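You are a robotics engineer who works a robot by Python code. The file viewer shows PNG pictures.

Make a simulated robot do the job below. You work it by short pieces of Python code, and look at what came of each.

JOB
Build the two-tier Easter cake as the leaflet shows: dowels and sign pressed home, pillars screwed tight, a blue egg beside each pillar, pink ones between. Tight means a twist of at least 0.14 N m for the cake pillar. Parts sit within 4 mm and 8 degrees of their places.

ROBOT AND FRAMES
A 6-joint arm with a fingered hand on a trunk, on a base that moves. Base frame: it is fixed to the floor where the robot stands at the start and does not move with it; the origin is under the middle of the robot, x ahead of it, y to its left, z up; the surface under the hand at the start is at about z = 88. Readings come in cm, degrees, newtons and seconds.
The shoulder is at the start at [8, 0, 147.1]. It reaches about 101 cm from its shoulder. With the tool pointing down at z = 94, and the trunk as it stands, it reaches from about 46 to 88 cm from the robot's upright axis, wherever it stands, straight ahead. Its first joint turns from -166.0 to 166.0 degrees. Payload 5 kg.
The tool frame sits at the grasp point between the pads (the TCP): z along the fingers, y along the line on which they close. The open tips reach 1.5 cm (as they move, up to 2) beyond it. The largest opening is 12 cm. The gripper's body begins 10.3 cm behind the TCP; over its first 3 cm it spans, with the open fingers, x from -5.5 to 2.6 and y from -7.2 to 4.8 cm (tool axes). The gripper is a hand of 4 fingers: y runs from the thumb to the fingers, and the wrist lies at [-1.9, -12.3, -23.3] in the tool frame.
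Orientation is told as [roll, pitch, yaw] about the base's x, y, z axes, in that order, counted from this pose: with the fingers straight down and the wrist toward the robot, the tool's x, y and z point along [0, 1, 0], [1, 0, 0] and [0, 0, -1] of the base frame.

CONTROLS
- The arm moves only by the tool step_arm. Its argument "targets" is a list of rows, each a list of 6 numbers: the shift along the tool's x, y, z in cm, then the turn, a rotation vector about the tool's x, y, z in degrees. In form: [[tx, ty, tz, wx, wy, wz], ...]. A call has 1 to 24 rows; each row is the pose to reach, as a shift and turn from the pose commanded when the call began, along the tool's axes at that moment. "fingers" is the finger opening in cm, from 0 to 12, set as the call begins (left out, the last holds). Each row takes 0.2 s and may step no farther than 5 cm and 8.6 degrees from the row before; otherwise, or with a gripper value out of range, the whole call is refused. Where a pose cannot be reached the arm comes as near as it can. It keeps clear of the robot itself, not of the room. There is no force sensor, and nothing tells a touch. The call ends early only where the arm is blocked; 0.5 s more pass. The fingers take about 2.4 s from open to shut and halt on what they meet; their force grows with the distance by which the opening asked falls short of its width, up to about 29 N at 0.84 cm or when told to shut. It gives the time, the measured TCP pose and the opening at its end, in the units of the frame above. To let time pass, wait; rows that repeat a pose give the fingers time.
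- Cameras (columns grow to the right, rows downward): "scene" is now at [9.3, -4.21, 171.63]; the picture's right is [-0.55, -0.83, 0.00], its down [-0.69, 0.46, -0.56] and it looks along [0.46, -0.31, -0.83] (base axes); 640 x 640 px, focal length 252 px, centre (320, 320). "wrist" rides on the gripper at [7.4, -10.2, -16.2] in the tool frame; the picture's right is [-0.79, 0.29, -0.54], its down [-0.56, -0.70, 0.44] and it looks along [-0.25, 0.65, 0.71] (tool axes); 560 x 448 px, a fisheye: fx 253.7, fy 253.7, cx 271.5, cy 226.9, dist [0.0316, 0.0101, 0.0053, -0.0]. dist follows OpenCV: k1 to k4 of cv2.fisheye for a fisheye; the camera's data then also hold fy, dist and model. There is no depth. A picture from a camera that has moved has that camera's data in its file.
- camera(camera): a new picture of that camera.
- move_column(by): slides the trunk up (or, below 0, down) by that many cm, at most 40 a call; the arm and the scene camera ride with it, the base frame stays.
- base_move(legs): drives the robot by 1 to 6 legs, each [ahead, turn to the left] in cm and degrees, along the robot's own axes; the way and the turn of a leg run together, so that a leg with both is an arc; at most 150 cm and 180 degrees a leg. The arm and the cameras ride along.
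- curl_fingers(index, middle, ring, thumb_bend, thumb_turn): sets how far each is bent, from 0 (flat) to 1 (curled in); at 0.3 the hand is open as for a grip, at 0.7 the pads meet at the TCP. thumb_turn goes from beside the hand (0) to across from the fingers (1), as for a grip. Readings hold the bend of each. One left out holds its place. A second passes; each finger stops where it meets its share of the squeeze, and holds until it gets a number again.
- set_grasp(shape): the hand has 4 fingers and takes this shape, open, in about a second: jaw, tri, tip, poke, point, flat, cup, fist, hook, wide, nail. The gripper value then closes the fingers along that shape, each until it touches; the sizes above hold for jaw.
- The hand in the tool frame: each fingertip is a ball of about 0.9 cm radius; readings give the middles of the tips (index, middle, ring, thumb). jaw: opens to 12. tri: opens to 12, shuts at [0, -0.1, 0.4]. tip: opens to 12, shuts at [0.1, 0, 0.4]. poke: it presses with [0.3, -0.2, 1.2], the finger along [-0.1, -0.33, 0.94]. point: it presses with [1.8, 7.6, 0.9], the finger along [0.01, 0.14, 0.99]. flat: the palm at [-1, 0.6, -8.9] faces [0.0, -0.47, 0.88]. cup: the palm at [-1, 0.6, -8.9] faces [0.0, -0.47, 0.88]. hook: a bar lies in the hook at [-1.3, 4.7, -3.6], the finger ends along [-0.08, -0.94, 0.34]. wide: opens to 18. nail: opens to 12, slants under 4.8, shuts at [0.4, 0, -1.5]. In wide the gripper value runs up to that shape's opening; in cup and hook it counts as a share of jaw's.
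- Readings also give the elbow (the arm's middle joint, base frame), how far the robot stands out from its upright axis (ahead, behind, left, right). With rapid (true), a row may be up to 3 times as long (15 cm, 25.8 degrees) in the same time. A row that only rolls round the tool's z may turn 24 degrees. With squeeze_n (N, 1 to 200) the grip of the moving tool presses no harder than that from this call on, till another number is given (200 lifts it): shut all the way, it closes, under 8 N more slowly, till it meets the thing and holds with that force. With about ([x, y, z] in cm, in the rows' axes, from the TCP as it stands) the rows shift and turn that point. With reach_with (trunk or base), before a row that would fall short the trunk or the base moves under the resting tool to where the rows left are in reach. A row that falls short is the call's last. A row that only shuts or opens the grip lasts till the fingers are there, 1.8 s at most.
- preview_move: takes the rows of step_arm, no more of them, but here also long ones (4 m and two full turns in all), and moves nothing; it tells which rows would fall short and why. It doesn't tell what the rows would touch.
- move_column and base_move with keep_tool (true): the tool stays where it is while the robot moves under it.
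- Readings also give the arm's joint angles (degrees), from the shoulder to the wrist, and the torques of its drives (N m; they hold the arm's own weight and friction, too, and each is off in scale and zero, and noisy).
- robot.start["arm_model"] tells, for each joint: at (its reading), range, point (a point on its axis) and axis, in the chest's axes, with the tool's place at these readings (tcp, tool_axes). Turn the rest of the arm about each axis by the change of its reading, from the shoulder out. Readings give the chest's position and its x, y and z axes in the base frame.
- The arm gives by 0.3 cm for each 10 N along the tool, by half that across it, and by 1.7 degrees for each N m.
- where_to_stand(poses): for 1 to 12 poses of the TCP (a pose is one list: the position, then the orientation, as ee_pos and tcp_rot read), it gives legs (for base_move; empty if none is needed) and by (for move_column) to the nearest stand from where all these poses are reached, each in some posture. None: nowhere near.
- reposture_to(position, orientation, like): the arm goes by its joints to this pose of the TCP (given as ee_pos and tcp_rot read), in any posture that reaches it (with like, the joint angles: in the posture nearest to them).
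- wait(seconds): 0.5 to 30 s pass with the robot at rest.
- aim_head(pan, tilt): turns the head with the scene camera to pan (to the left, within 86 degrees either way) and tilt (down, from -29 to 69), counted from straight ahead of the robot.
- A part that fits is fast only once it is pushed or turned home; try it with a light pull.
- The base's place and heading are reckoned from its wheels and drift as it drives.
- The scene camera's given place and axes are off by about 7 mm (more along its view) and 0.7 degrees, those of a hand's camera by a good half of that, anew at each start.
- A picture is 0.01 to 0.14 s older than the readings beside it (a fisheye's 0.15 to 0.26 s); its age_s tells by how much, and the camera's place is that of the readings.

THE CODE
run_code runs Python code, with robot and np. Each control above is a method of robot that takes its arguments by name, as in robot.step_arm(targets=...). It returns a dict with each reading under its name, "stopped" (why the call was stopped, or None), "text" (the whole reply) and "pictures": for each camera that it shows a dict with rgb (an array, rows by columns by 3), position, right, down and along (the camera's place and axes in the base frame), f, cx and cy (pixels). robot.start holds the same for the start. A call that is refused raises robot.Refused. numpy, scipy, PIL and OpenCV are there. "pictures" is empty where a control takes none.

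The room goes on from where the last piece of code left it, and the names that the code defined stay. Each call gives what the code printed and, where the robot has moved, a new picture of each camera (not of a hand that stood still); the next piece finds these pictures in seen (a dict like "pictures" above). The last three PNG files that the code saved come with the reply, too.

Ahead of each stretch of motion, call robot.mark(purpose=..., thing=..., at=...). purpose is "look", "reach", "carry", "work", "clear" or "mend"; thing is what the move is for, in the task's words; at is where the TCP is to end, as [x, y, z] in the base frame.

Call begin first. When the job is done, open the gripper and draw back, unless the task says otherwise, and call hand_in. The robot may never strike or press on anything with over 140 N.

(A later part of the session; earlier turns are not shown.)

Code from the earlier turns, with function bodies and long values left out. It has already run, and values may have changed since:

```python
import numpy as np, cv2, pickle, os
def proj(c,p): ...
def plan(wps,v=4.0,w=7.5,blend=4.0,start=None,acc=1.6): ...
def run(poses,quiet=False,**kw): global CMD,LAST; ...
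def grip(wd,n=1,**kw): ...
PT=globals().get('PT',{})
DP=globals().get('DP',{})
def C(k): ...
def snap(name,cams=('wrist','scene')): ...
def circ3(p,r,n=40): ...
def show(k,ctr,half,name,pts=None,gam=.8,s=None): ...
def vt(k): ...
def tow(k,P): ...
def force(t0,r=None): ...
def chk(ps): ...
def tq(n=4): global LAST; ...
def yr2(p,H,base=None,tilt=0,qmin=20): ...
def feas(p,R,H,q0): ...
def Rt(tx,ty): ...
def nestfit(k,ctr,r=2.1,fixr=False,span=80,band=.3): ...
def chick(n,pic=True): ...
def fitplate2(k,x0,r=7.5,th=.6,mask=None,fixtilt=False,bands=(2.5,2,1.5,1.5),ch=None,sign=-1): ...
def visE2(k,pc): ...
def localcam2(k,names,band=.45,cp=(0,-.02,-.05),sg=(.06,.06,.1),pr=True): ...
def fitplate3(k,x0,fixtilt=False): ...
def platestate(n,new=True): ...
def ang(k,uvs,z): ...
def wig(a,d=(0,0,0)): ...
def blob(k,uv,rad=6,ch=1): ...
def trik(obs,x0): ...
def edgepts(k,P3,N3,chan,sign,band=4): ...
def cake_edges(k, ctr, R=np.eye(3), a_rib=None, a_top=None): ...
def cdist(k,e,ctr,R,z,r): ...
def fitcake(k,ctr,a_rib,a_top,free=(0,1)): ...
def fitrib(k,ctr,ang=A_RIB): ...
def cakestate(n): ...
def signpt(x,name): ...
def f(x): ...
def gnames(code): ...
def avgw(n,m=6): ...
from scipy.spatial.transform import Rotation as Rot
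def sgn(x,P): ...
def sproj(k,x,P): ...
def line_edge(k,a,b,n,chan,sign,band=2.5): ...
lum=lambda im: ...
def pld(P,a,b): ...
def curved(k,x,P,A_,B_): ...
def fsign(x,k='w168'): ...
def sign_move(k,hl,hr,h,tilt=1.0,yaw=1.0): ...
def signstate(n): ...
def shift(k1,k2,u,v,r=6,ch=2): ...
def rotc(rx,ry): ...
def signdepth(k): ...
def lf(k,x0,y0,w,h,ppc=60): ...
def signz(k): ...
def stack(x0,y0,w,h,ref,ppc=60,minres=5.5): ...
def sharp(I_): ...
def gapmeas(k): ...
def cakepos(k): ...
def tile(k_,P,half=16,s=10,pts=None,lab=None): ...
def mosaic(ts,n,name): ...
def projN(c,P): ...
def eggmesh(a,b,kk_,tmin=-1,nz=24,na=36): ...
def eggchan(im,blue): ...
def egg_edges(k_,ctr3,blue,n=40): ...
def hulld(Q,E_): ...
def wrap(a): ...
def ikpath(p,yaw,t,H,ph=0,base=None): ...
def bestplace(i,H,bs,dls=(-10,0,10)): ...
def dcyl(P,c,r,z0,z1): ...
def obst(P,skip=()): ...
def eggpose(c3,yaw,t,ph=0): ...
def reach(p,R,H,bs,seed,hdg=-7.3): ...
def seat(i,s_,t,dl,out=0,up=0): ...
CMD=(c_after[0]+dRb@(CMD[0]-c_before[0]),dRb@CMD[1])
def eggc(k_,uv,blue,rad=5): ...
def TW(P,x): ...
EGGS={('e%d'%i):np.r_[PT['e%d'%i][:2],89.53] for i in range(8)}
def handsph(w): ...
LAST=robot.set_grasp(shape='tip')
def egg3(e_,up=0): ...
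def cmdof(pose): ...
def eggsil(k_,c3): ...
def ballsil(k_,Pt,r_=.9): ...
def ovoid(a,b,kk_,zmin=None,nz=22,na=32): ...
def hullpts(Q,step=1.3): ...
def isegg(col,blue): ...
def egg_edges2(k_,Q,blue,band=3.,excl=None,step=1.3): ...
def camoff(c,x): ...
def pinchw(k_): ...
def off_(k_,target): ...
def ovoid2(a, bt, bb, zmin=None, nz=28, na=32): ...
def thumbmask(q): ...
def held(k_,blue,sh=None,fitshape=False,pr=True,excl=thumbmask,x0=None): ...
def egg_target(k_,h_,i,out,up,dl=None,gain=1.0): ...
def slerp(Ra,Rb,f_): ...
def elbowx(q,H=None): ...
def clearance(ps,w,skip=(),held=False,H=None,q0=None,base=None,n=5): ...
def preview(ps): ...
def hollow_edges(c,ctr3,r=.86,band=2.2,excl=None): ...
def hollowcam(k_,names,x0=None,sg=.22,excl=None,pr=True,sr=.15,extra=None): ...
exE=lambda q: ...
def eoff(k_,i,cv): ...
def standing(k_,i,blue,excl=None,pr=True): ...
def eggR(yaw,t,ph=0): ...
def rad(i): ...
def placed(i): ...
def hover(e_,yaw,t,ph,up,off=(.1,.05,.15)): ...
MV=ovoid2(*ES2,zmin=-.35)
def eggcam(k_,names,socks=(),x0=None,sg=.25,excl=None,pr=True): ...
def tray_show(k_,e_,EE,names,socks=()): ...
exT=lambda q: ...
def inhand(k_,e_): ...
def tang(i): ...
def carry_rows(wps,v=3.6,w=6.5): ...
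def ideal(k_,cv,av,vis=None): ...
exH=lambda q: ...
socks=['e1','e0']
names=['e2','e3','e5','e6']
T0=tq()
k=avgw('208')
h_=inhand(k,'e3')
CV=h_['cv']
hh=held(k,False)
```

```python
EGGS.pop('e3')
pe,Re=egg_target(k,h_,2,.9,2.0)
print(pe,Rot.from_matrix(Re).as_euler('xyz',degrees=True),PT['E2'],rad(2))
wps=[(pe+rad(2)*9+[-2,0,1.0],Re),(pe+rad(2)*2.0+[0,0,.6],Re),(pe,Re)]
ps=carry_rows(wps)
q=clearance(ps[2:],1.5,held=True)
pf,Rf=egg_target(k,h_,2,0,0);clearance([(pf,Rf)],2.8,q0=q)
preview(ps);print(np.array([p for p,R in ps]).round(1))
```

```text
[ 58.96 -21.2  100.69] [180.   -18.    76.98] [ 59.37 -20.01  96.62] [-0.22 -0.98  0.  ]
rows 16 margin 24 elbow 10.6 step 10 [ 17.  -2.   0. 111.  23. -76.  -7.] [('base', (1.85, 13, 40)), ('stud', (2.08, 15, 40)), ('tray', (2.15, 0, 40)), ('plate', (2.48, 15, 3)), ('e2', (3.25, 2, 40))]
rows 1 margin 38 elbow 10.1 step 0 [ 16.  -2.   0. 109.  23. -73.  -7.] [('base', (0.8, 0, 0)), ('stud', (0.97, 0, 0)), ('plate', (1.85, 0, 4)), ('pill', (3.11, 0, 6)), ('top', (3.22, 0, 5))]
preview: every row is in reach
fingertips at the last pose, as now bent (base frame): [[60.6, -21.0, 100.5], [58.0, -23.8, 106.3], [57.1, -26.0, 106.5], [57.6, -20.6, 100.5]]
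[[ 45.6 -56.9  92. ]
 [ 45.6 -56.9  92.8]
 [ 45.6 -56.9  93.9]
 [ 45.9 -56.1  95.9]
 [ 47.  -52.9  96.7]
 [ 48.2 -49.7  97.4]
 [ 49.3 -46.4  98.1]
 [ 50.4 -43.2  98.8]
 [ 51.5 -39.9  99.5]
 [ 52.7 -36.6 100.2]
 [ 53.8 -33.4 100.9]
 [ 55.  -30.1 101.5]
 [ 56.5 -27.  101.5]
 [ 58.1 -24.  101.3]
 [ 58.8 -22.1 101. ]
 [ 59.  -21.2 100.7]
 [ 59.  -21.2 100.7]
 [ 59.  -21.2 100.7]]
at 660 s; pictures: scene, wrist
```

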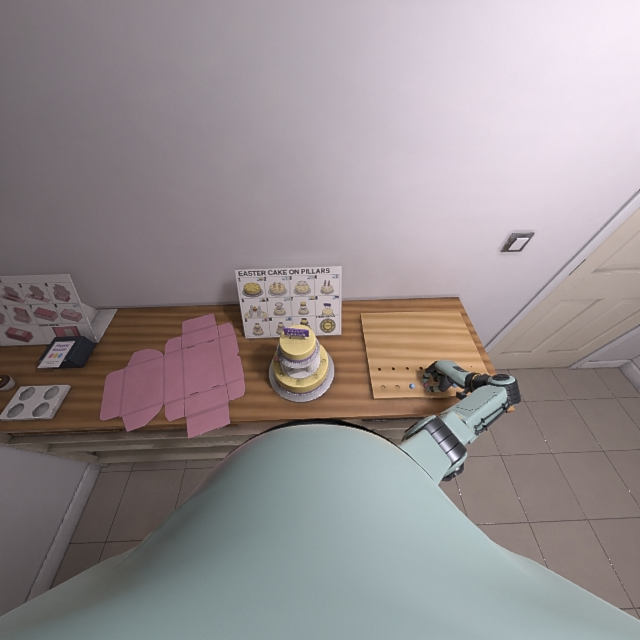

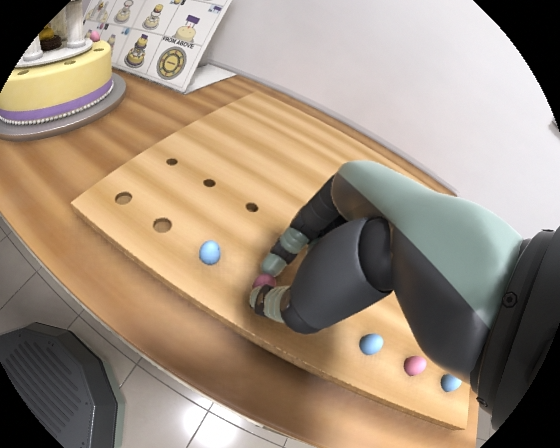

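```python
robot.mark(purpose='carry',thing='pink egg',at=[float(v) for v in pf])
run(ps+[ps[-1]])
k=avgw('209')
hn=['E3','E4','E1','E2']
for n_ in hn: print(n_,proj(C(k),PT[n_]))
show(k,proj(C(k),PT['E2']),110,'b.png',pts=[projN(C(k),circ3(PT[n_],.86,16)) for n_ in hn][0])
```

```text
t 663.9 pos [59.03, -20.96, 100.78] rot [18.2, 0.0, -12.6] w 1.29 q [17.1, -1.5, 0.0, 111.2, 23.8, -76.3, -6.9] stop None
E3 [196.34 343.65]
E4 [116.55 336.17]
E1 [247.96 235.46]
E2 [250.05 294.36]
at 664 s; pictures: scene, wrist, b.png
```

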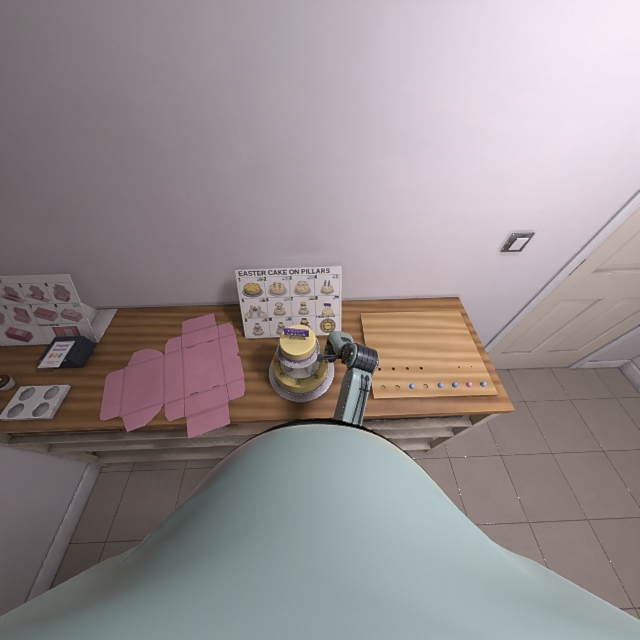

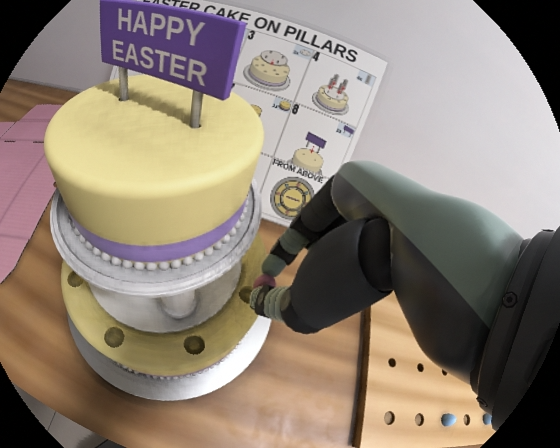

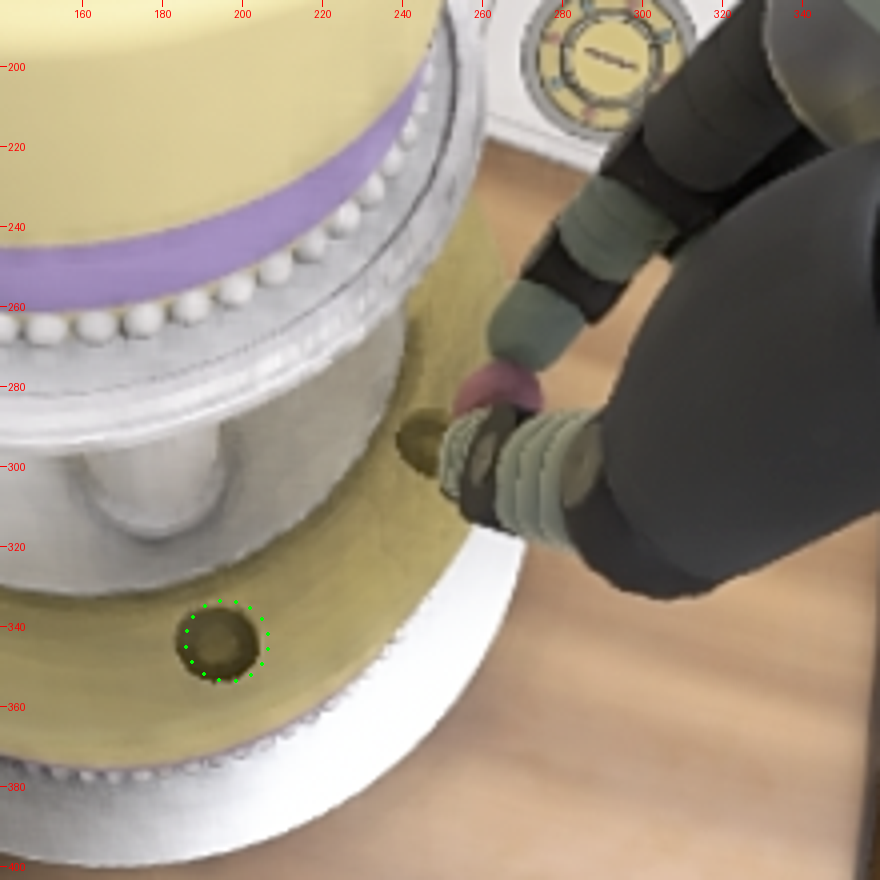

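```python
k=avgw('210')
hn=['E3','E4','E5','E2']
EE=hollowcam(k,hn,excl=exT)
d=eoff(k,2,CV)
hh2=held(k,False)
print(LAST['fingertips'],LAST['gripper_width'])
mosaic([tile('w208',tow('w208',CV)+[0,0,.3],half=22,s=10,pts=[ideal('w208',CV,h_['av'])],lab='tray'),tile(k,tow(k,CV)+[0,0,.3],half=22,s=10,pts=[ideal(k,CV,h_['av']),hh2['E']],lab='now')],2,'b.png')
mosaic([tile(k,PT[n_],half=16,s=9,pts=[projN(C(k),circ3(PT[n_],.86,32)),E_],lab=n_) for n_,E_ in zip(hn,EE)],4,'c.png')
```

```text
w210 dp [ 0.11 -0.18 -0.13  0.03  0.03 -0.32] r 0.86 n [65, 64, 42, 29] mad 0.46 sd [0.05 0.04 0.03]
egg-seat [-0.16 -0.81  2.25] along 0.02 across -0.82
w210 egg in pinch: across 0.05 along -0.05 up -1.07 | lean across 0.6 along 3.1  n 28 mad 0.33 sd [0.04 0.11 0.13 3.33 4.65]
[[0.25, 1.53, 0.5], [-1.1, -0.27, -6.74], [-3.34, -0.58, -7.6], [-0.02, -1.48, 0.37]] 1.29
at 664 s; pictures: b.png, c.png
```

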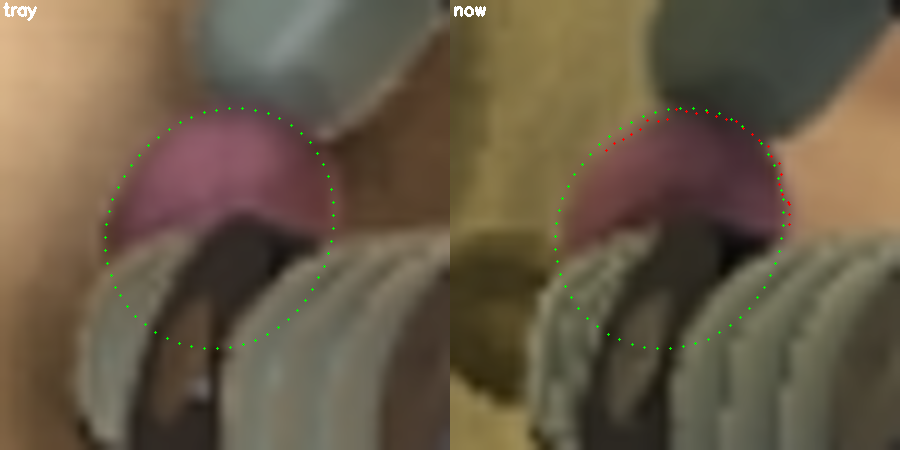

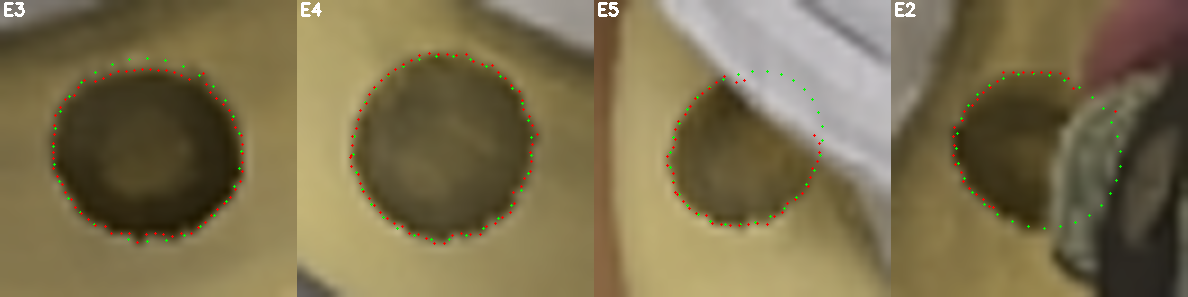

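```python
R_=CMD[1].copy();c0=CMD[0].copy();pt=c0-d+[0,0,.62]
robot.mark(purpose='carry',thing='pink egg',at=[float(v) for v in pt-[0,0,.62]])
run([(c0-d*[.6,.6,0]-[0,0,.45],R_),(c0-d+[0,0,1.2],R_),(pt,R_),(pt,R_),(pt,R_)])
snap('211');k=avgw('211')
hn=['E3','E4','E5']
EE=hollowcam(k,hn,excl=exT)
d=eoff(k,2,CV)
mosaic([tile(k,PT[n_],half=16,s=9,pts=[projN(C(k),circ3(PT[n_],.86,32)),E_],lab=n_) for n_,E_ in zip(hn,EE)]+[tile(k,PT['E2'],half=24,s=6,pts=[projN(C(k),circ3(PT['E2'],.86,32)),ideal(k,CV,h_['av'])])],4,'c.png')
```

```text
t 665.0 pos [59.27, -20.21, 99.22] rot [18.2, 0.0, -12.6] w 1.24 q [16.0, -2.2, 0.0, 109.4, 23.4, -73.6, -6.9] stop None
w211 dp [ 0.02 -0.15 -0.1  -0.04 -0.11 -0.37] r 0.86 n [70, 69, 57] mad 0.43 sd [0.06 0.05 0.03]
egg-seat [-0.04 -0.06  0.77] along -0.03 across -0.06
Traceback (most recent call last):
  File "code317", line 8, in <module>
    mosaic([tile(k,PT[n_],half=16,s=9,pts=[projN(C(k),circ3(PT[n_],.86,32)),E_],lab=n_) for n_,E_ in zip(hn,EE)]+[tile(k,PT['E2'],half=24,s=6,pts=[projN(C(k),circ3(PT['E2'],.86,32)),ideal(k,CV,h_['av'])])],4,'c.png')
    ~~~~~~^^^^^^^^^^^^^^^^^^^^^^^^^^^^^^^^^^^^^^^^^^^^^^^^^^^^^^^^^^^^^^^^^^^^^^^^^^^^^^^^^^^^^^^^^^^^^^^^^^^^^^^^^^^^^^^^^^^^^^^^^^^^^^^^^^^^^^^^^^^^^^^^^^^^^^^^^^^^^^^^^^^^^^^^^^^^^^^^^^^^^^^^^^^^^^^^^^^^^^^^^^^^^^
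  File "code252", line 10, in mosaic
    Im.fromarray(np.vstack([np.hstack(ts[i:i+n]) for i in range(0,len(ts),n)])).save(name)
                            ~~~~~~~~~^^^^^^^^^^^
ValueError: all the input array dimensions except for the concatenation axis must match exactly, but along dimension 0, the array at index 0 has size 297 and the array at index 3 has size 294
at 665 s; pictures: scene, wrist
```

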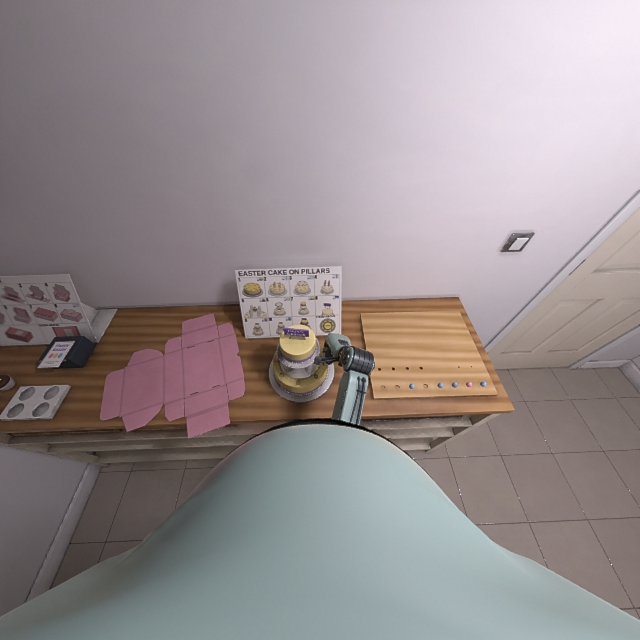

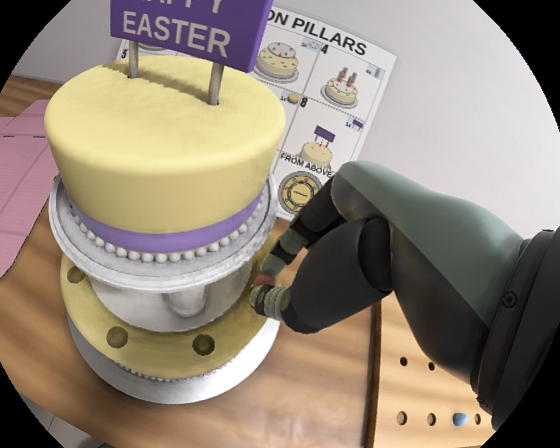

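```python
d=np.array([.02,-.06,.73]);c0=CMD[0].copy();T0=np.array(LAST['joint torques'])
pt=c0-d-[0,0,.03]
run([(c0-d*[1,1,.5],R_),(pt,R_),(pt,R_),(pt,R_)])
print(force(T0))
snap('212');k=avgw('212')
EE=hollowcam(k,hn,excl=exT)
d=eoff(k,2,CV);print(LAST['fingertips'])
mosaic([tile('w210',tow('w210',CV)+[0,0,.3],half=22,s=10,pts=[ideal('w210',CV,h_['av'])],lab='before'),tile(k,tow(k,CV)+[0,0,.3],half=22,s=10,pts=[ideal(k,CV,h_['av']),projN(C(k),circ3(PT['E2'],.86,32))],lab='now')],2,'b.png')
```

```text
t 665.9 pos [59.18, -20.01, 98.43] rot [18.2, 0.0, -12.6] w 1.2 q [15.9, -2.5, 0.0, 108.4, 23.5, -72.3, -7.4] stop None
[ 0.9  -0.91  0.37]
w212 dp [ 0.02 -0.17 -0.05 -0.08 -0.24 -0.05] r 0.86 n [72, 71, 59] mad 0.47 sd [0.09 0.05 0.04]
egg-seat [-0.04  0.06  0.01] along -0.05 across 0.05
[[0.25, 1.53, 0.5], [-1.1, -0.27, -6.74], [-3.34, -0.58, -7.6], [0.11, -1.47, 0.19]]
at 666 s; pictures: scene, wrist, b.png
```

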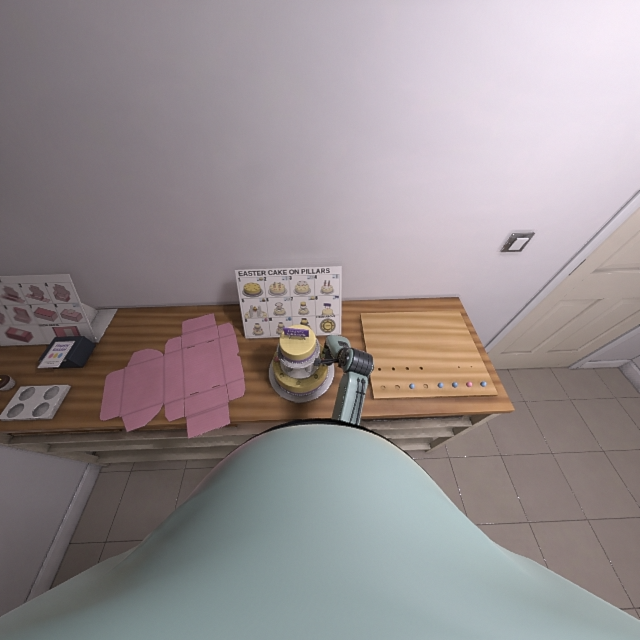

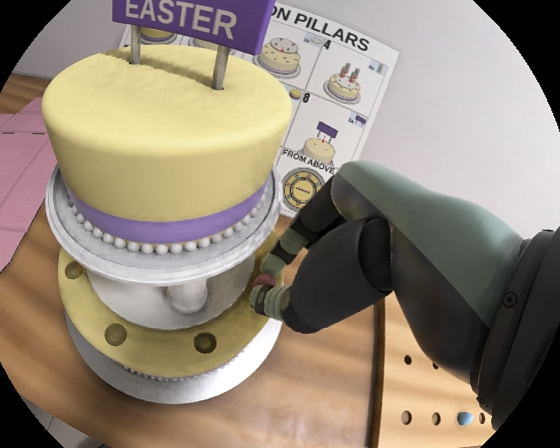

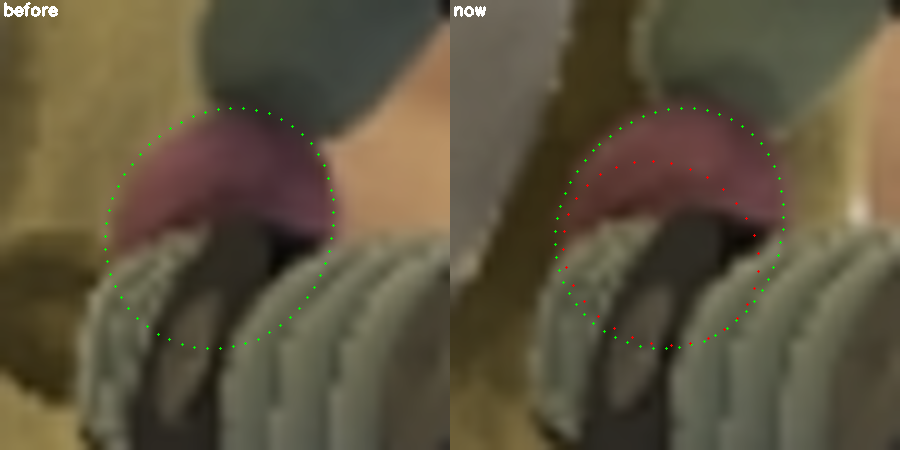

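```python
robot.mark(purpose='clear',thing='pink egg',at=[float(v) for v in CMD[0]])
grip(2.8,1)
snap('213');k=avgw('213');EE=hollowcam(k,hn,excl=exT)
s_=standing(k,2,False,excl=exT);placed(2)
mosaic([tile(k,np.r_[PT['E2'][:2],97.3],half=22,s=12,pts=[s_['ideal'],s_['E']],lab='E2')],1,'b.png')
```

```text
t 667.4 pos [59.15, -19.99, 98.39] rot [18.2, 0.0, -12.6] w 2.87 q [15.8, -2.6, 0.0, 108.3, 23.5, -72.3, -7.4] stop None
w213 dp [ 0.03 -0.24 -0.13 -0.03 -0.28  0.07] r 0.86 n [73, 71, 59] mad 0.46 sd [0.09 0.05 0.04]
w213 E2 offset [-0.01 -0.03  0.01] lean xy [3.7 4.7] sideways 5.7 away 1.6 n 23 mad 0.16
at 667 s; pictures: scene, wrist, b.png
```

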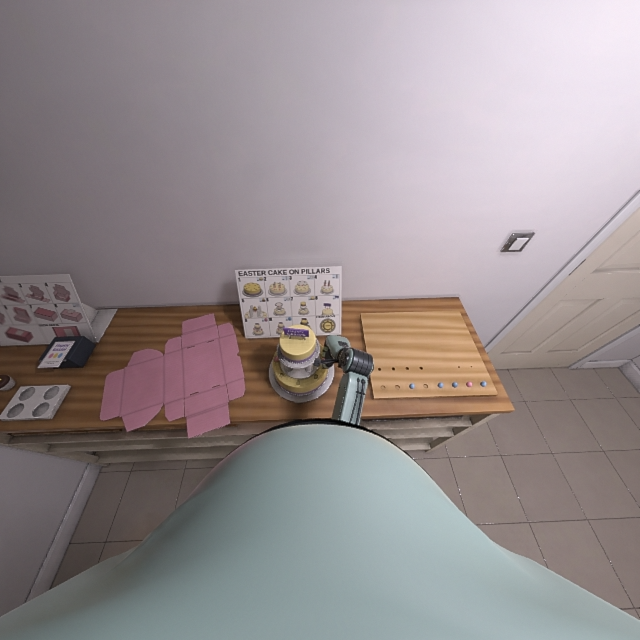

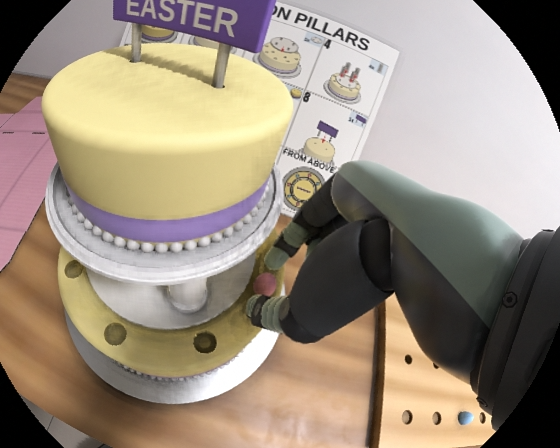

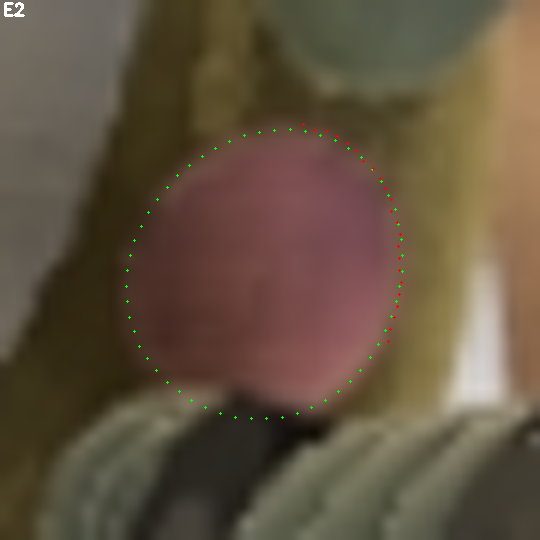

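```python
p0,Rc=CMD[0].copy(),CMD[1].copy()
for yaw in (-85,-70,-55,0,8):
    wps=[(p0+[0,0,2.0]+rad(2)*.9,Rc),(p0+[0,0,2.6]+rad(2)*6,Rc),hover('e6',yaw,16,0,5.5),hover('e6',yaw,16,0,1.4)]
    ps=plan(wps,v=3.8,w=7,blend=2.0);print(yaw)
    q=clearance(ps,2.9,skip=('e6',))
    clearance([hover('e6',yaw,16,0,0,off=(0,0,0))],2.9,skip=('e6',),q0=q)
for t in (12,14,16):
  for dl in (5,10,15,20):
    print(t,dl,end=' ');clearance([seat(4,1,t,dl)],2.8,q0=[0,-10,0,110,0,-70,60],n=4)
```

```text
-85
rows 18 margin 36 elbow 10.3 step 7 [ 58.  25.   0.  62.   2. -48.  22.] [('P2', (0.99, 0, 0)), ('base', (1.55, 0, 0)), ('stud', (1.83, 0, 0)), ('tray', (1.96, 17, 0)), ('e5', (1.98, 17, 6))]
rows 1 margin 49 elbow 19.3 step 0 [ 58.  26.   0.  59.   2. -45.  22.] [('tray', (0.41, 0, 0)), ('e7', (1.04, 0, 1)), ('e5', (1.47, 0, 6)), ('e4', (6.29, 0, 7)), ('e2', (16.42, 0, 8))]
-70
rows 18 margin 35 elbow 10.3 step 7 [ 61.  28.   0.  57.  18. -49.  -3.] [('P2', (0.99, 0, 0)), ('base', (1.55, 0, 0)), ('stud', (1.83, 0, 0)), ('tray', (1.96, 17, 0)), ('e5', (2.28, 17, 6))]
rows 1 margin 43 elbow 19.2 step 0 [ 61.  29.   0.  53.  19. -46.  -4.] [('tray', (0.41, 0, 0)), ('e7', (1.5, 0, 1)), ('e5', (1.81, 0, 6)), ('e4', (6.83, 0, 7)), ('e2', (17.17, 0, 8))]
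-55
rows 18 margin 35 elbow 10.3 step 8 [ 64.  34.   0.  47.  31. -52. -26.] [('P2', (0.99, 0, 0)), ('base', (1.55, 0, 0)), ('stud', (1.83, 0, 0)), ('e7', (1.88, 17, 14)), ('tray', (1.96, 17, 0))]
rows 1 margin 32 elbow 19.7 step 0 [ 64.  36.   0.  42.  32. -49. -29.] [('tray', (0.41, 0, 0)), ('e7', (0.6, 0, 14)), ('e5', (2.31, 0, 6)), ('e4', (7.46, 0, 6)), ('e2', (17.94, 0, 7))]
0
rows 18 margin -99 elbow 10.3 step 32 [ 65.  54.   0.  12.  41. -64. -85.] [('P2', (0.99, 0, 0)), ('base', (1.55, 0, 0)), ('stud', (1.83, 0, 0)), ('tray', (1.96, 17, 0)), ('plate', (2.33, 0, 4))]
rows 1 margin -99 elbow 22.9 step 0 [ 65.  53.   0.  12.  42. -62. -86.] [('tray', (0.41, 0, 0)), ('e7', (1.46, 0, 20)), ('e5', (3.76, 0, 0)), ('e4', (8.87, 0, 0)), ('e2', (19.56, 0, 0))]
8
rows 18 margin -99 elbow 10.3 step 23 [ 64.  55.   0.  12.  39. -66. -91.] [('P2', (0.99, 0, 0)), ('base', (1.55, 0, 0)), ('stud', (1.83, 0, 0)), ('tray', (1.96, 17, 0)), ('plate', (2.33, 0, 4))]
rows 1 margin -99 elbow 23.3 step 0 [ 64.  54.   0.  12.  40. -65. -91.] [('tray', (0.41, 0, 0)), ('e7', (1.66, 0, 18)), ('e5', (3.44, 0, 0)), ('e4', (8.54, 0, 0)), ('e2', (19.23, 0, 0))]
12 5 rows 1 margin 3 elbow 11.2 step 0 [ -32.   -0.    0.  107.  -41. -112.  110.] [('base', (0.41, 0, 0)), ('stud', (0.56, 0, 0)), ('plate', (0.76, 0, 5)), ('top', (2.05, 0, 5))]
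12 10 rows 1 margin 6 elbow 10.1 step 0 [ -32.   -2.    0.  109.  -41. -109.  106.] [('stud', (0.38, 0, 0)), ('base', (0.41, 0, 0)), ('plate', (0.47, 0, 5)), ('top', (1.74, 0, 5))]
12 15 rows 1 margin 9 elbow 9.1 step 0 [ -32.   -4.    0.  111.  -40. -106.  102.] [('stud', (0.19, 0, 0)), ('plate', (0.19, 0, 5)), ('base', (0.41, 0, 0)), ('top', (1.42, 0, 5))]
12 20 rows 1 margin 12 elbow 8.1 step 0 [ -32.   -5.    0.  113.  -40. -103.   98.] [('plate', (-0.11, 0, 4)), ('stud', (0.02, 0, 0)), ('base', (0.41, 0, 0)), ('top', (1.09, 0, 5))]
14 5 rows 1 margin 4 elbow 10.5 step 0 [ -33.   -1.    0.  108.  -41. -111.  111.] [('base', (0.41, 0, 0)), ('stud', (0.56, 0, 0)), ('plate', (1.02, 0, 5)), ('top', (2.33, 0, 5))]
14 10 rows 1 margin 7 elbow 9.5 step 0 [ -33.   -3.    0.  110.  -41. -108.  107.] [('stud', (0.38, 0, 0)), ('base', (0.41, 0, 0)), ('plate', (0.73, 0, 5)), ('top', (2.03, 0, 5))]
14 15 rows 1 margin 11 elbow 8.5 step 0 [ -32.   -5.    0.  112.  -41. -104.  103.] [('stud', (0.19, 0, 0)), ('base', (0.41, 0, 0)), ('plate', (0.44, 0, 5)), ('top', (1.71, 0, 5))]
14 20 rows 1 margin 14 elbow 7.4 step 0 [ -32.   -6.    0.  113.  -40. -101.   99.] [('stud', (0.02, 0, 0)), ('plate', (0.1, 0, 4)), ('base', (0.41, 0, 0)), ('top', (1.39, 0, 5))]
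16 5 rows 1 margin 5 elbow 9.9 step 0 [ -34.   -2.    0.  108.  -42. -110.  113.] [('base', (0.41, 0, 0)), ('stud', (0.56, 0, 0)), ('plate', (1.27, 0, 5)), ('top', (2.61, 0, 5))]
16 10 rows 1 margin 9 elbow 8.9 step 0 [ -33.   -4.    0.  110.  -42. -106.  109.] [('stud', (0.37, 0, 0)), ('base', (0.41, 0, 0)), ('plate', (0.99, 0, 5)), ('top', (2.31, 0, 5))]
16 15 rows 1 margin 12 elbow 7.8 step 0 [ -33.   -6.    0.  112.  -41. -103.  105.] [('stud', (0.19, 0, 0)), ('base', (0.41, 0, 0)), ('plate', (0.66, 0, 4)), ('top', (2.0, 0, 5))]
16 20 rows 1 margin 16 elbow 6.7 step 0 [-32.  -8.   0. 114. -40. -99. 101.] [('stud', (0.02, 0, 0)), ('plate', (0.32, 0, 4)), ('base', (0.41, 0, 0)), ('pill', (1.67, 0, 3))]
at 667 s; pictures: none, as the robot has not moved
```

```python
yaw=-72
wps=[(p0+[0,0,2.0]+rad(2)*.9,Rc),(p0+[0,0,2.6]+rad(2)*6,Rc),hover('e6',yaw,16,0,5.5),hover('e6',yaw,16,0,1.4)]
ps=plan(wps,v=3.8,w=7,blend=2.0)
dense=[(a[0]*(1-f)+b[0]*f,slerp(a[1],b[1],f)) for a,b in zip([(p0,Rc)]+ps[:3],ps[:4]) for f in (0,.25,.5,.75)]
clearance(dense,2.9);clearance(ps,2.9);preview(ps)
robot.mark(purpose='reach',thing='pink egg',at=[float(v) for v in ps[-1][0]])
run(ps+[ps[-1]]*3)
snap('214');k=avgw('214')
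for n_ in ['e2','e3','e4','e5','e6','e7']: print(n_,proj(C(k),PT[n_]))
```

```text
rows 16 margin 35 elbow 9.9 step 1 [ 29.   1.   0. 109.  27. -79. -13.] [('base', (0.42, 0, 0)), ('P2', (0.47, 0, 0)), ('stud', (0.84, 0, 0)), ('plate', (1.86, 0, 5)), ('pill', (3.11, 0, 6))]
rows 18 margin 35 elbow 10.3 step 7 [ 61.  28.   0.  58.  16. -49.   0.] [('P2', (0.99, 0, 0)), ('e6', (1.3, 17, 0)), ('base', (1.55, 0, 0)), ('stud', (1.83, 0, 0)), ('tray', (1.96, 17, 0))]
preview: every row is in reach
fingertips at the last pose, as now bent (base frame): [[44.6, -74.7, 92.2], [40.8, -72.9, 98.0], [38.6, -73.4, 98.1], [42.9, -70.2, 92.4]]
t 671.8 pos [43.56, -72.61, 92.66] rot [16.6, -0.1, -71.6] w 2.83 q [60.6, 27.5, 0.0, 58.3, 16.7, -48.6, 0.0] stop None
e2 [ 44.48 455.28]
e3 [102.62 415.58]
e4 [162.19 372.9 ]
e5 [217.55 330.88]
e6 [264.58 293.13]
e7 [301.66 261.71]
at 672 s; pictures: scene, wrist
```

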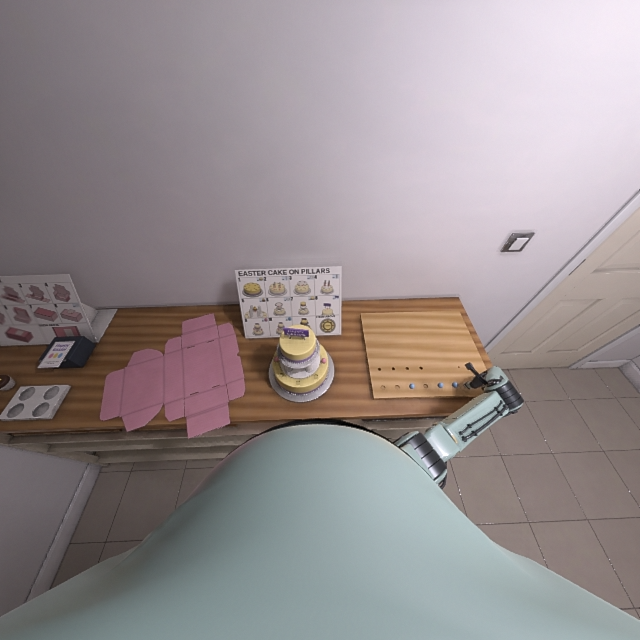

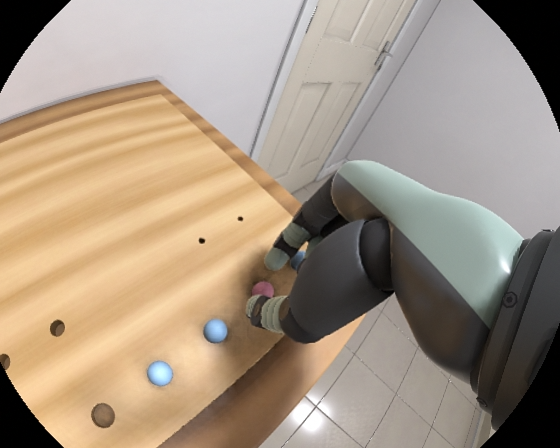

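```python
names=['e4','e5','e6'];socks=['e3']
EE=eggcam(k,names,socks,excl=exT);d=off_(k,egg3('e6'));tray_show(k,'e6',EE,names,socks)
```

```text
w214 dp [-0.15 -0.31 -0.1   0.53  0.01 -0.38] n [62, 58, 24, 74] mad 0.63 sd [0.05 0.08 0.02]
pinch-target [0.14 0.05 1.33] along pinch -0.00 across 0.15 tips [0.1, 2.36, 0.49] [0.01, -2.4, 0.28]
at 672 s; pictures: b.png
```

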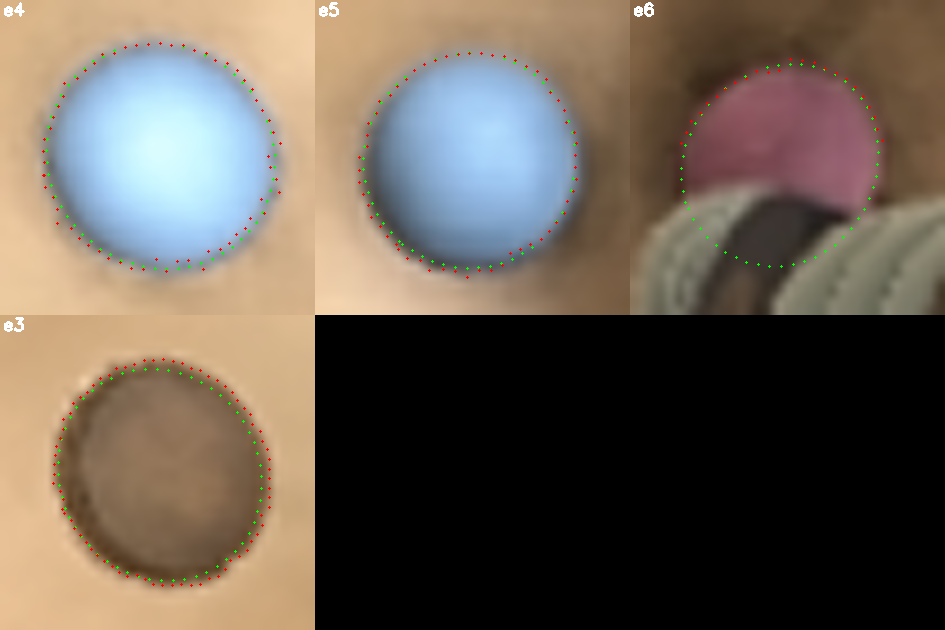

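```python
pt=CMD[0]-d+[0,0,.03];R_=CMD[1].copy();T0=np.array(LAST['joint torques'])
robot.mark(purpose='reach',thing='pink egg',at=[float(v) for v in pt])
run([(CMD[0]-d*[.8,.8,.55],R_),(pt,R_),(pt,R_),(pt,R_)])
print(force(T0))
snap('215');snap('215');k=avgw('215');EE=eggcam(k,names,socks,excl=exT);d=off_(k,egg3('e6'));tray_show(k,'e6',EE,names,socks)
```

```text
t 672.7 pos [43.53, -72.46, 91.38] rot [16.6, -0.1, -71.6] w 2.84 q [60.7, 28.2, 0.0, 54.9, 17.4, -46.0, -1.2] stop None
[-1.72  0.59  2.  ]
w215 dp [-0.07 -0.28 -0.08  0.15  0.   -0.37] n [66, 62, 34, 79] mad 0.58 sd [0.05 0.05 0.02]
pinch-target [0.18 0.04 0.04] along pinch 0.02 across 0.19 tips [0.1, 2.36, 0.49] [0.01, -2.4, 0.28]
at 673 s; pictures: scene, wrist, b.png
```

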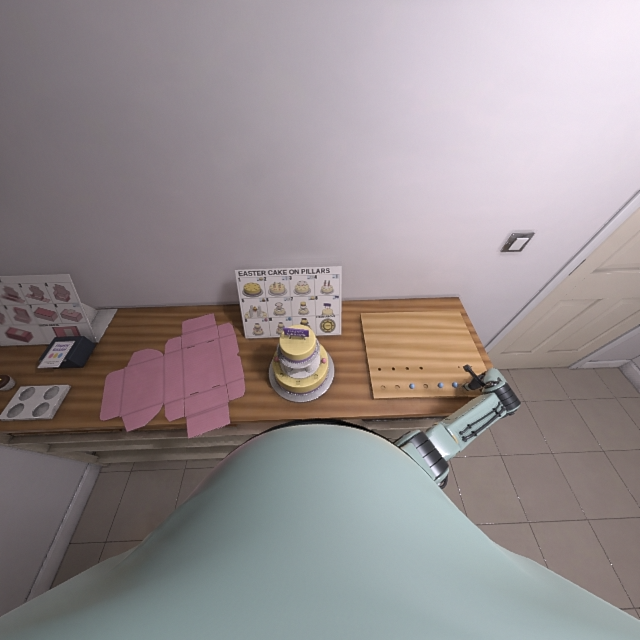

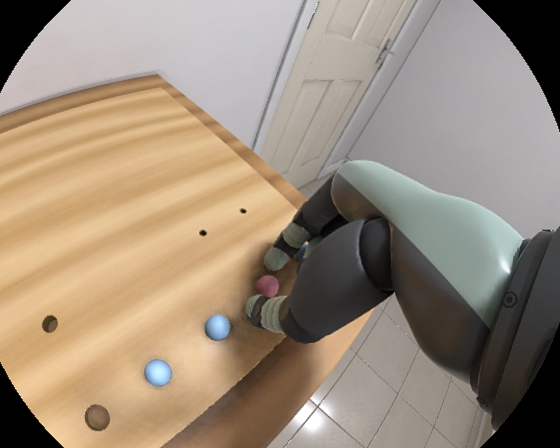

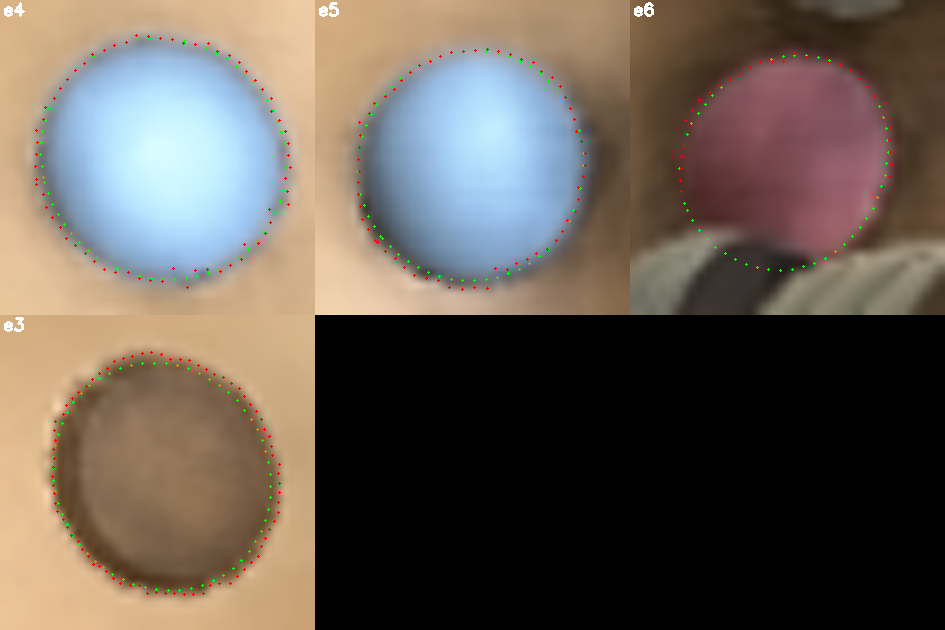

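```python
pt=CMD[0]-d*[1.15,1.15,0]
run([(pt,R_),(pt,R_),(pt,R_)])
snap('216');snap('216');k=avgw('216');EE=eggcam(k,names,socks,excl=exT);d=off_(k,egg3('e6'))
yh=vt(k)[1][:,1]*[1,1,0];yh/=np.linalg.norm(yh);ac=d@[-yh[1],yh[0],0]
if abs(ac)<.11 and abs(d@yh)<.15 and d[2]<.15:
    grip(0,2,squeeze_n=5)
    snap('217');k=avgw('217');EE=eggcam(k,['e4','e5'],socks,x0=DP['w216'],excl=exT);d=off_(k,egg3('e6'))
    DP[k]=DP['w216'].copy();off_(k,egg3('e6'))
    h_=inhand(k,'e6');CV=h_['cv'];print(CV,force(T0))
    hh=held(k,False)
    mosaic([tile(k,h_['c']+[0,0,.3],half=26,s=12,pts=[ideal(k,CV,h_['av']),hh['E']],lab='held')],1,'b.png')
```

```text
t 673.4 pos [43.18, -72.55, 91.42] rot [16.6, -0.1, -71.6] w 2.84 q [61.0, 28.2, 0.0, 55.0, 17.6, -46.2, -1.5] stop None
w216 dp [-0.12 -0.39 -0.13  0.29 -0.01 -0.35] n [66, 62, 37, 78] mad 0.62 sd [0.05 0.05 0.02]
pinch-target [-0.16 -0.12  0.09] along pinch 0.06 across -0.19 tips [0.1, 2.36, 0.49] [0.01, -2.4, 0.28]
at 673 s; pictures: scene, wrist
```

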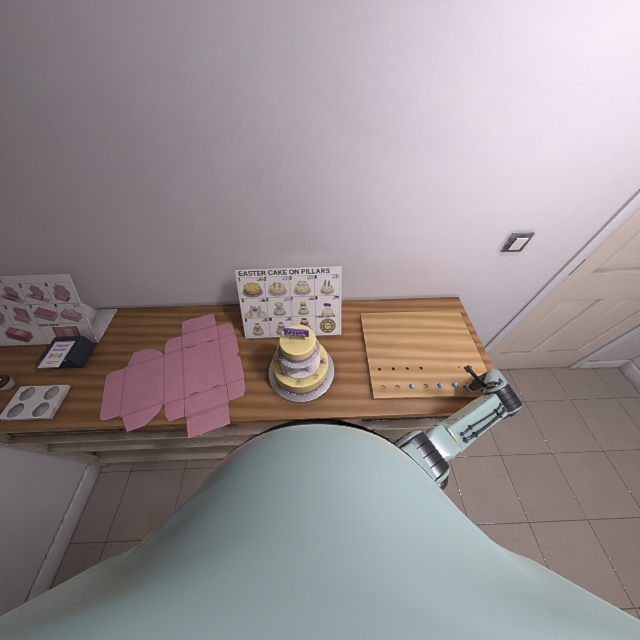

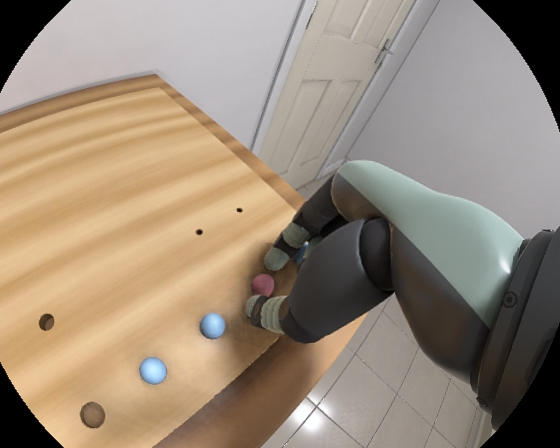

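```python
xh=np.array([-yh[1],yh[0],0]);print(CMD[0],LAST['ee_pos'])
pt=CMD[0]+xh*.14-[0,0,.04]
run([(pt,R_),(pt,R_),(pt,R_)])
snap('217');snap('217');k=avgw('217');EE=eggcam(k,names,socks,excl=exT);d=off_(k,egg3('e6'))
ac=d@xh
if abs(ac)<.12 and abs(d@yh)<.15 and d[2]<.15:
    grip(0,2,squeeze_n=5)
    snap('218');k=avgw('218');EE=eggcam(k,['e4','e5'],socks,x0=DP['w217'],excl=exT);d=off_(k,egg3('e6'))
    DP[k]=DP['w217'].copy();off_(k,egg3('e6'))
    h_=inhand(k,'e6');CV=h_['cv'];print(CV,force(T0))
    hh=held(k,False)
    mosaic([tile(k,h_['c']+[0,0,.3],half=26,s=12,pts=[ideal(k,CV,h_['av']),hh['E']],lab='held')],1,'b.png')
```

```text
[ 42.92 -72.81  91.46] [43.18, -72.55, 91.42]
t 674.5 pos [43.5, -72.54, 91.4] rot [16.6, -0.1, -71.6] w 2.67 q [60.8, 28.2, 0.0, 54.9, 17.5, -46.0, -1.3] stop None
w217 dp [-0.16 -0.26 -0.11  0.13  0.01 -0.44] n [66, 62, 36, 79] mad 0.56 sd [0.05 0.05 0.02]
pinch-target [ 0.02 -0.01  0.08] along pinch 0.02 across 0.02 tips [0.1, 2.36, 0.49] [0.0, -2.41, 0.4]
t 676.2 pos [43.5, -72.49, 91.38] rot [16.6, 0.0, -71.6] w 1.24 q [60.8, 28.1, 0.0, 55.0, 17.5, -46.1, -1.3] stop None
w218 dp [-0.17 -0.27 -0.11  0.12 -0.01 -0.38] n [66, 62, 79] mad 0.90 sd [0.05 0.06 0.02]
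pinch-target [0.03 0.04 0.07] along pinch -0.02 across 0.04 tips [0.2, 1.41, 0.42] [-0.01, -1.63, 0.36]
pinch-target [0.02 0.05 0.06] along pinch -0.04 across 0.03 tips [0.2, 1.41, 0.42] [-0.01, -1.63, 0.36]
[-0.2  -0.19  1.39] [-0.21  1.28  2.3 ]
w218 egg in pinch: across -0.03 along -0.01 up -0.90 | lean across -3.5 along -5.8  n 37 mad 0.64 sd [0.02 0.11 0.17 2.41 4.15]
at 676 s; pictures: scene, wrist, b.png
```

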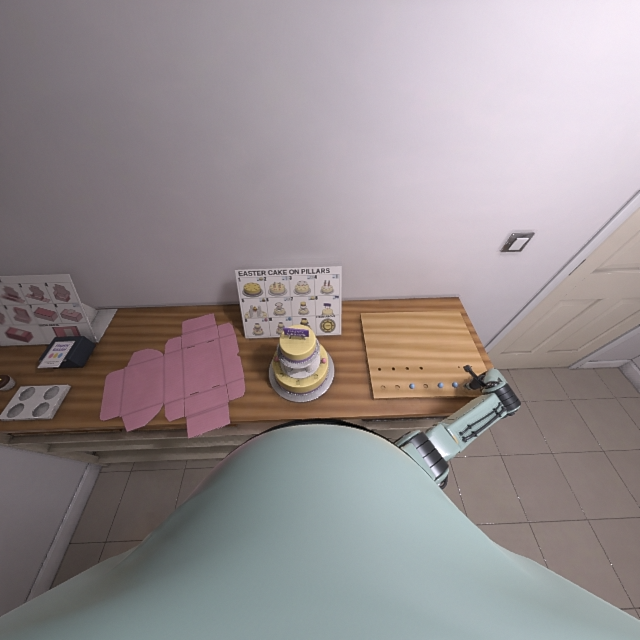

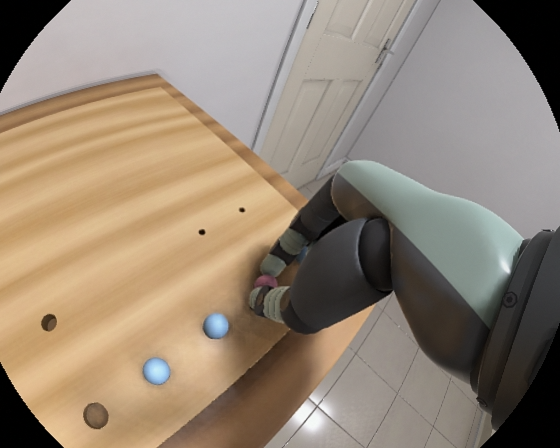

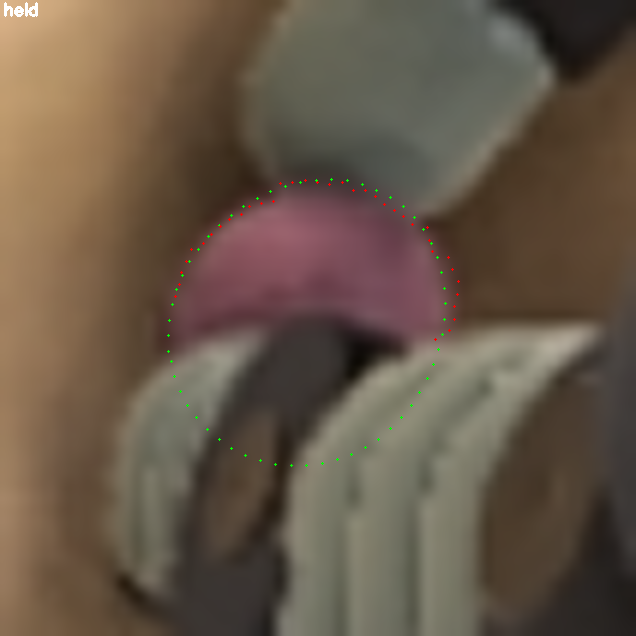

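```python
mosaic([tile(kk,h_['c']+[0,0,.3],half=20,s=11,pts=[hullpts(projN(C(kk),MV+h_['c']))[0]],lab=kk) for kk in ('w217','w218')],2,'b.png')
S=handsph(1.5);print(len(S));print(S[np.argsort(-S[:,0]-S[:,3])[:8]].round(1))
EGGS.pop('e6')
pe,Re=egg_target(k,h_,4,.9,2.0);pf,Rf=egg_target(k,h_,4,0,0);print(pe,pf,PT['E4'])
for xx,yw in ((46,-72),(47,-72),(48,-72),(46,-80)):
    wps=[(np.array([xx,-24,101.]),eggR(yw,16.3)),(pe+rad(4)*3.2+[0,-2.5,.4],slerp(eggR(yw,16.3),Re,.6)),(pe,Re)]
    ps=carry_rows(wps)
    q=clearance(ps[2:],1.5,held=True,n=6)
clearance([(pf,Rf)],2.8,q0=q)
preview(ps)
```

```text
32
[[  8.  -11.8 -18.    3. ]
 [  7.4 -10.2 -16.2   3. ]
 [  4.  -10.  -18.5   2.5]
 [ -1.9 -12.3 -23.3   6. ]
 [ -1.7  -6.5 -16.    5. ]
 [  0.8   0.  -11.5   2.1]
 [  1.4   3.8  -8.    1.5]
 [  0.5  -5.  -12.5   2.3]]
[ 51.51  -9.37 100.52] [52.39 -9.57 98.52] [52.7  -9.53 96.62]
rows 24 margin 5 elbow -3.7 step 11 [ -34.   -4.    0.  115.  -43. -110.  107.] [('base', (1.68, 23, 40)), ('plate', (1.76, 23, 3)), ('stud', (1.96, 23, 40)), ('tray', (1.97, 0, 40)), ('e5', (2.63, 2, 40)), ('e7', (3.14, 0, 0))]
rows 24 margin 5 elbow -2.7 step 11 [ -34.   -4.    0.  115.  -43. -110.  107.] [('base', (1.68, 23, 40)), ('plate', (1.76, 23, 3)), ('stud', (1.96, 23, 40)), ('tray', (1.97, 0, 40)), ('e5', (2.62, 2, 40)), ('e7', (3.14, 0, 0))]
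rows 24 margin 5 elbow -1.8 step 11 [ -34.   -4.    0.  115.  -43. -110.  107.] [('base', (1.68, 23, 40)), ('plate', (1.76, 23, 3)), ('stud', (1.96, 23, 40)), ('tray', (1.97, 0, 40)), ('e5', (2.61, 2, 40)), ('e7', (3.14, 0, 0))]
rows 24 margin 5 elbow -2.5 step 9 [ -34.   -4.    0.  115.  -43. -110.  107.] [('base', (1.68, 23, 40)), ('plate', (1.76, 23, 3)), ('tray', (1.95, 0, 40)), ('stud', (1.96, 23, 40)), ('e5', (2.65, 2, 40)), ('e7', (3.13, 0, 0))]
rows 1 margin 8 elbow 8.8 step 0 [ -33.   -4.    0.  111.  -42. -107.  109.] [('stud', (0.57, 0, 0)), ('base', (0.63, 0, 0)), ('plate', (1.06, 0, 4)), ('top', (2.42, 0, 5)), ('pill', (2.51, 0, 1))]
preview: would fall short: row 14, 15, 16, 17, 18, 19, 20, 21, 22, 23, 24 (row 14: the arm would meet the robot's body; short by 0.7 cm and 0.0 degrees; another posture of the arm reaches the last pose; with reach_with the robot looks for a place from which the rows are in reach)
fingertips at the last pose, as now bent (base frame): [[51.8, -10.6, 100.2], [48.7, -8.6, 106.5], [46.4, -8.3, 106.7], [51.7, -
at 676 s; pictures: scene, wrist, b.png
```

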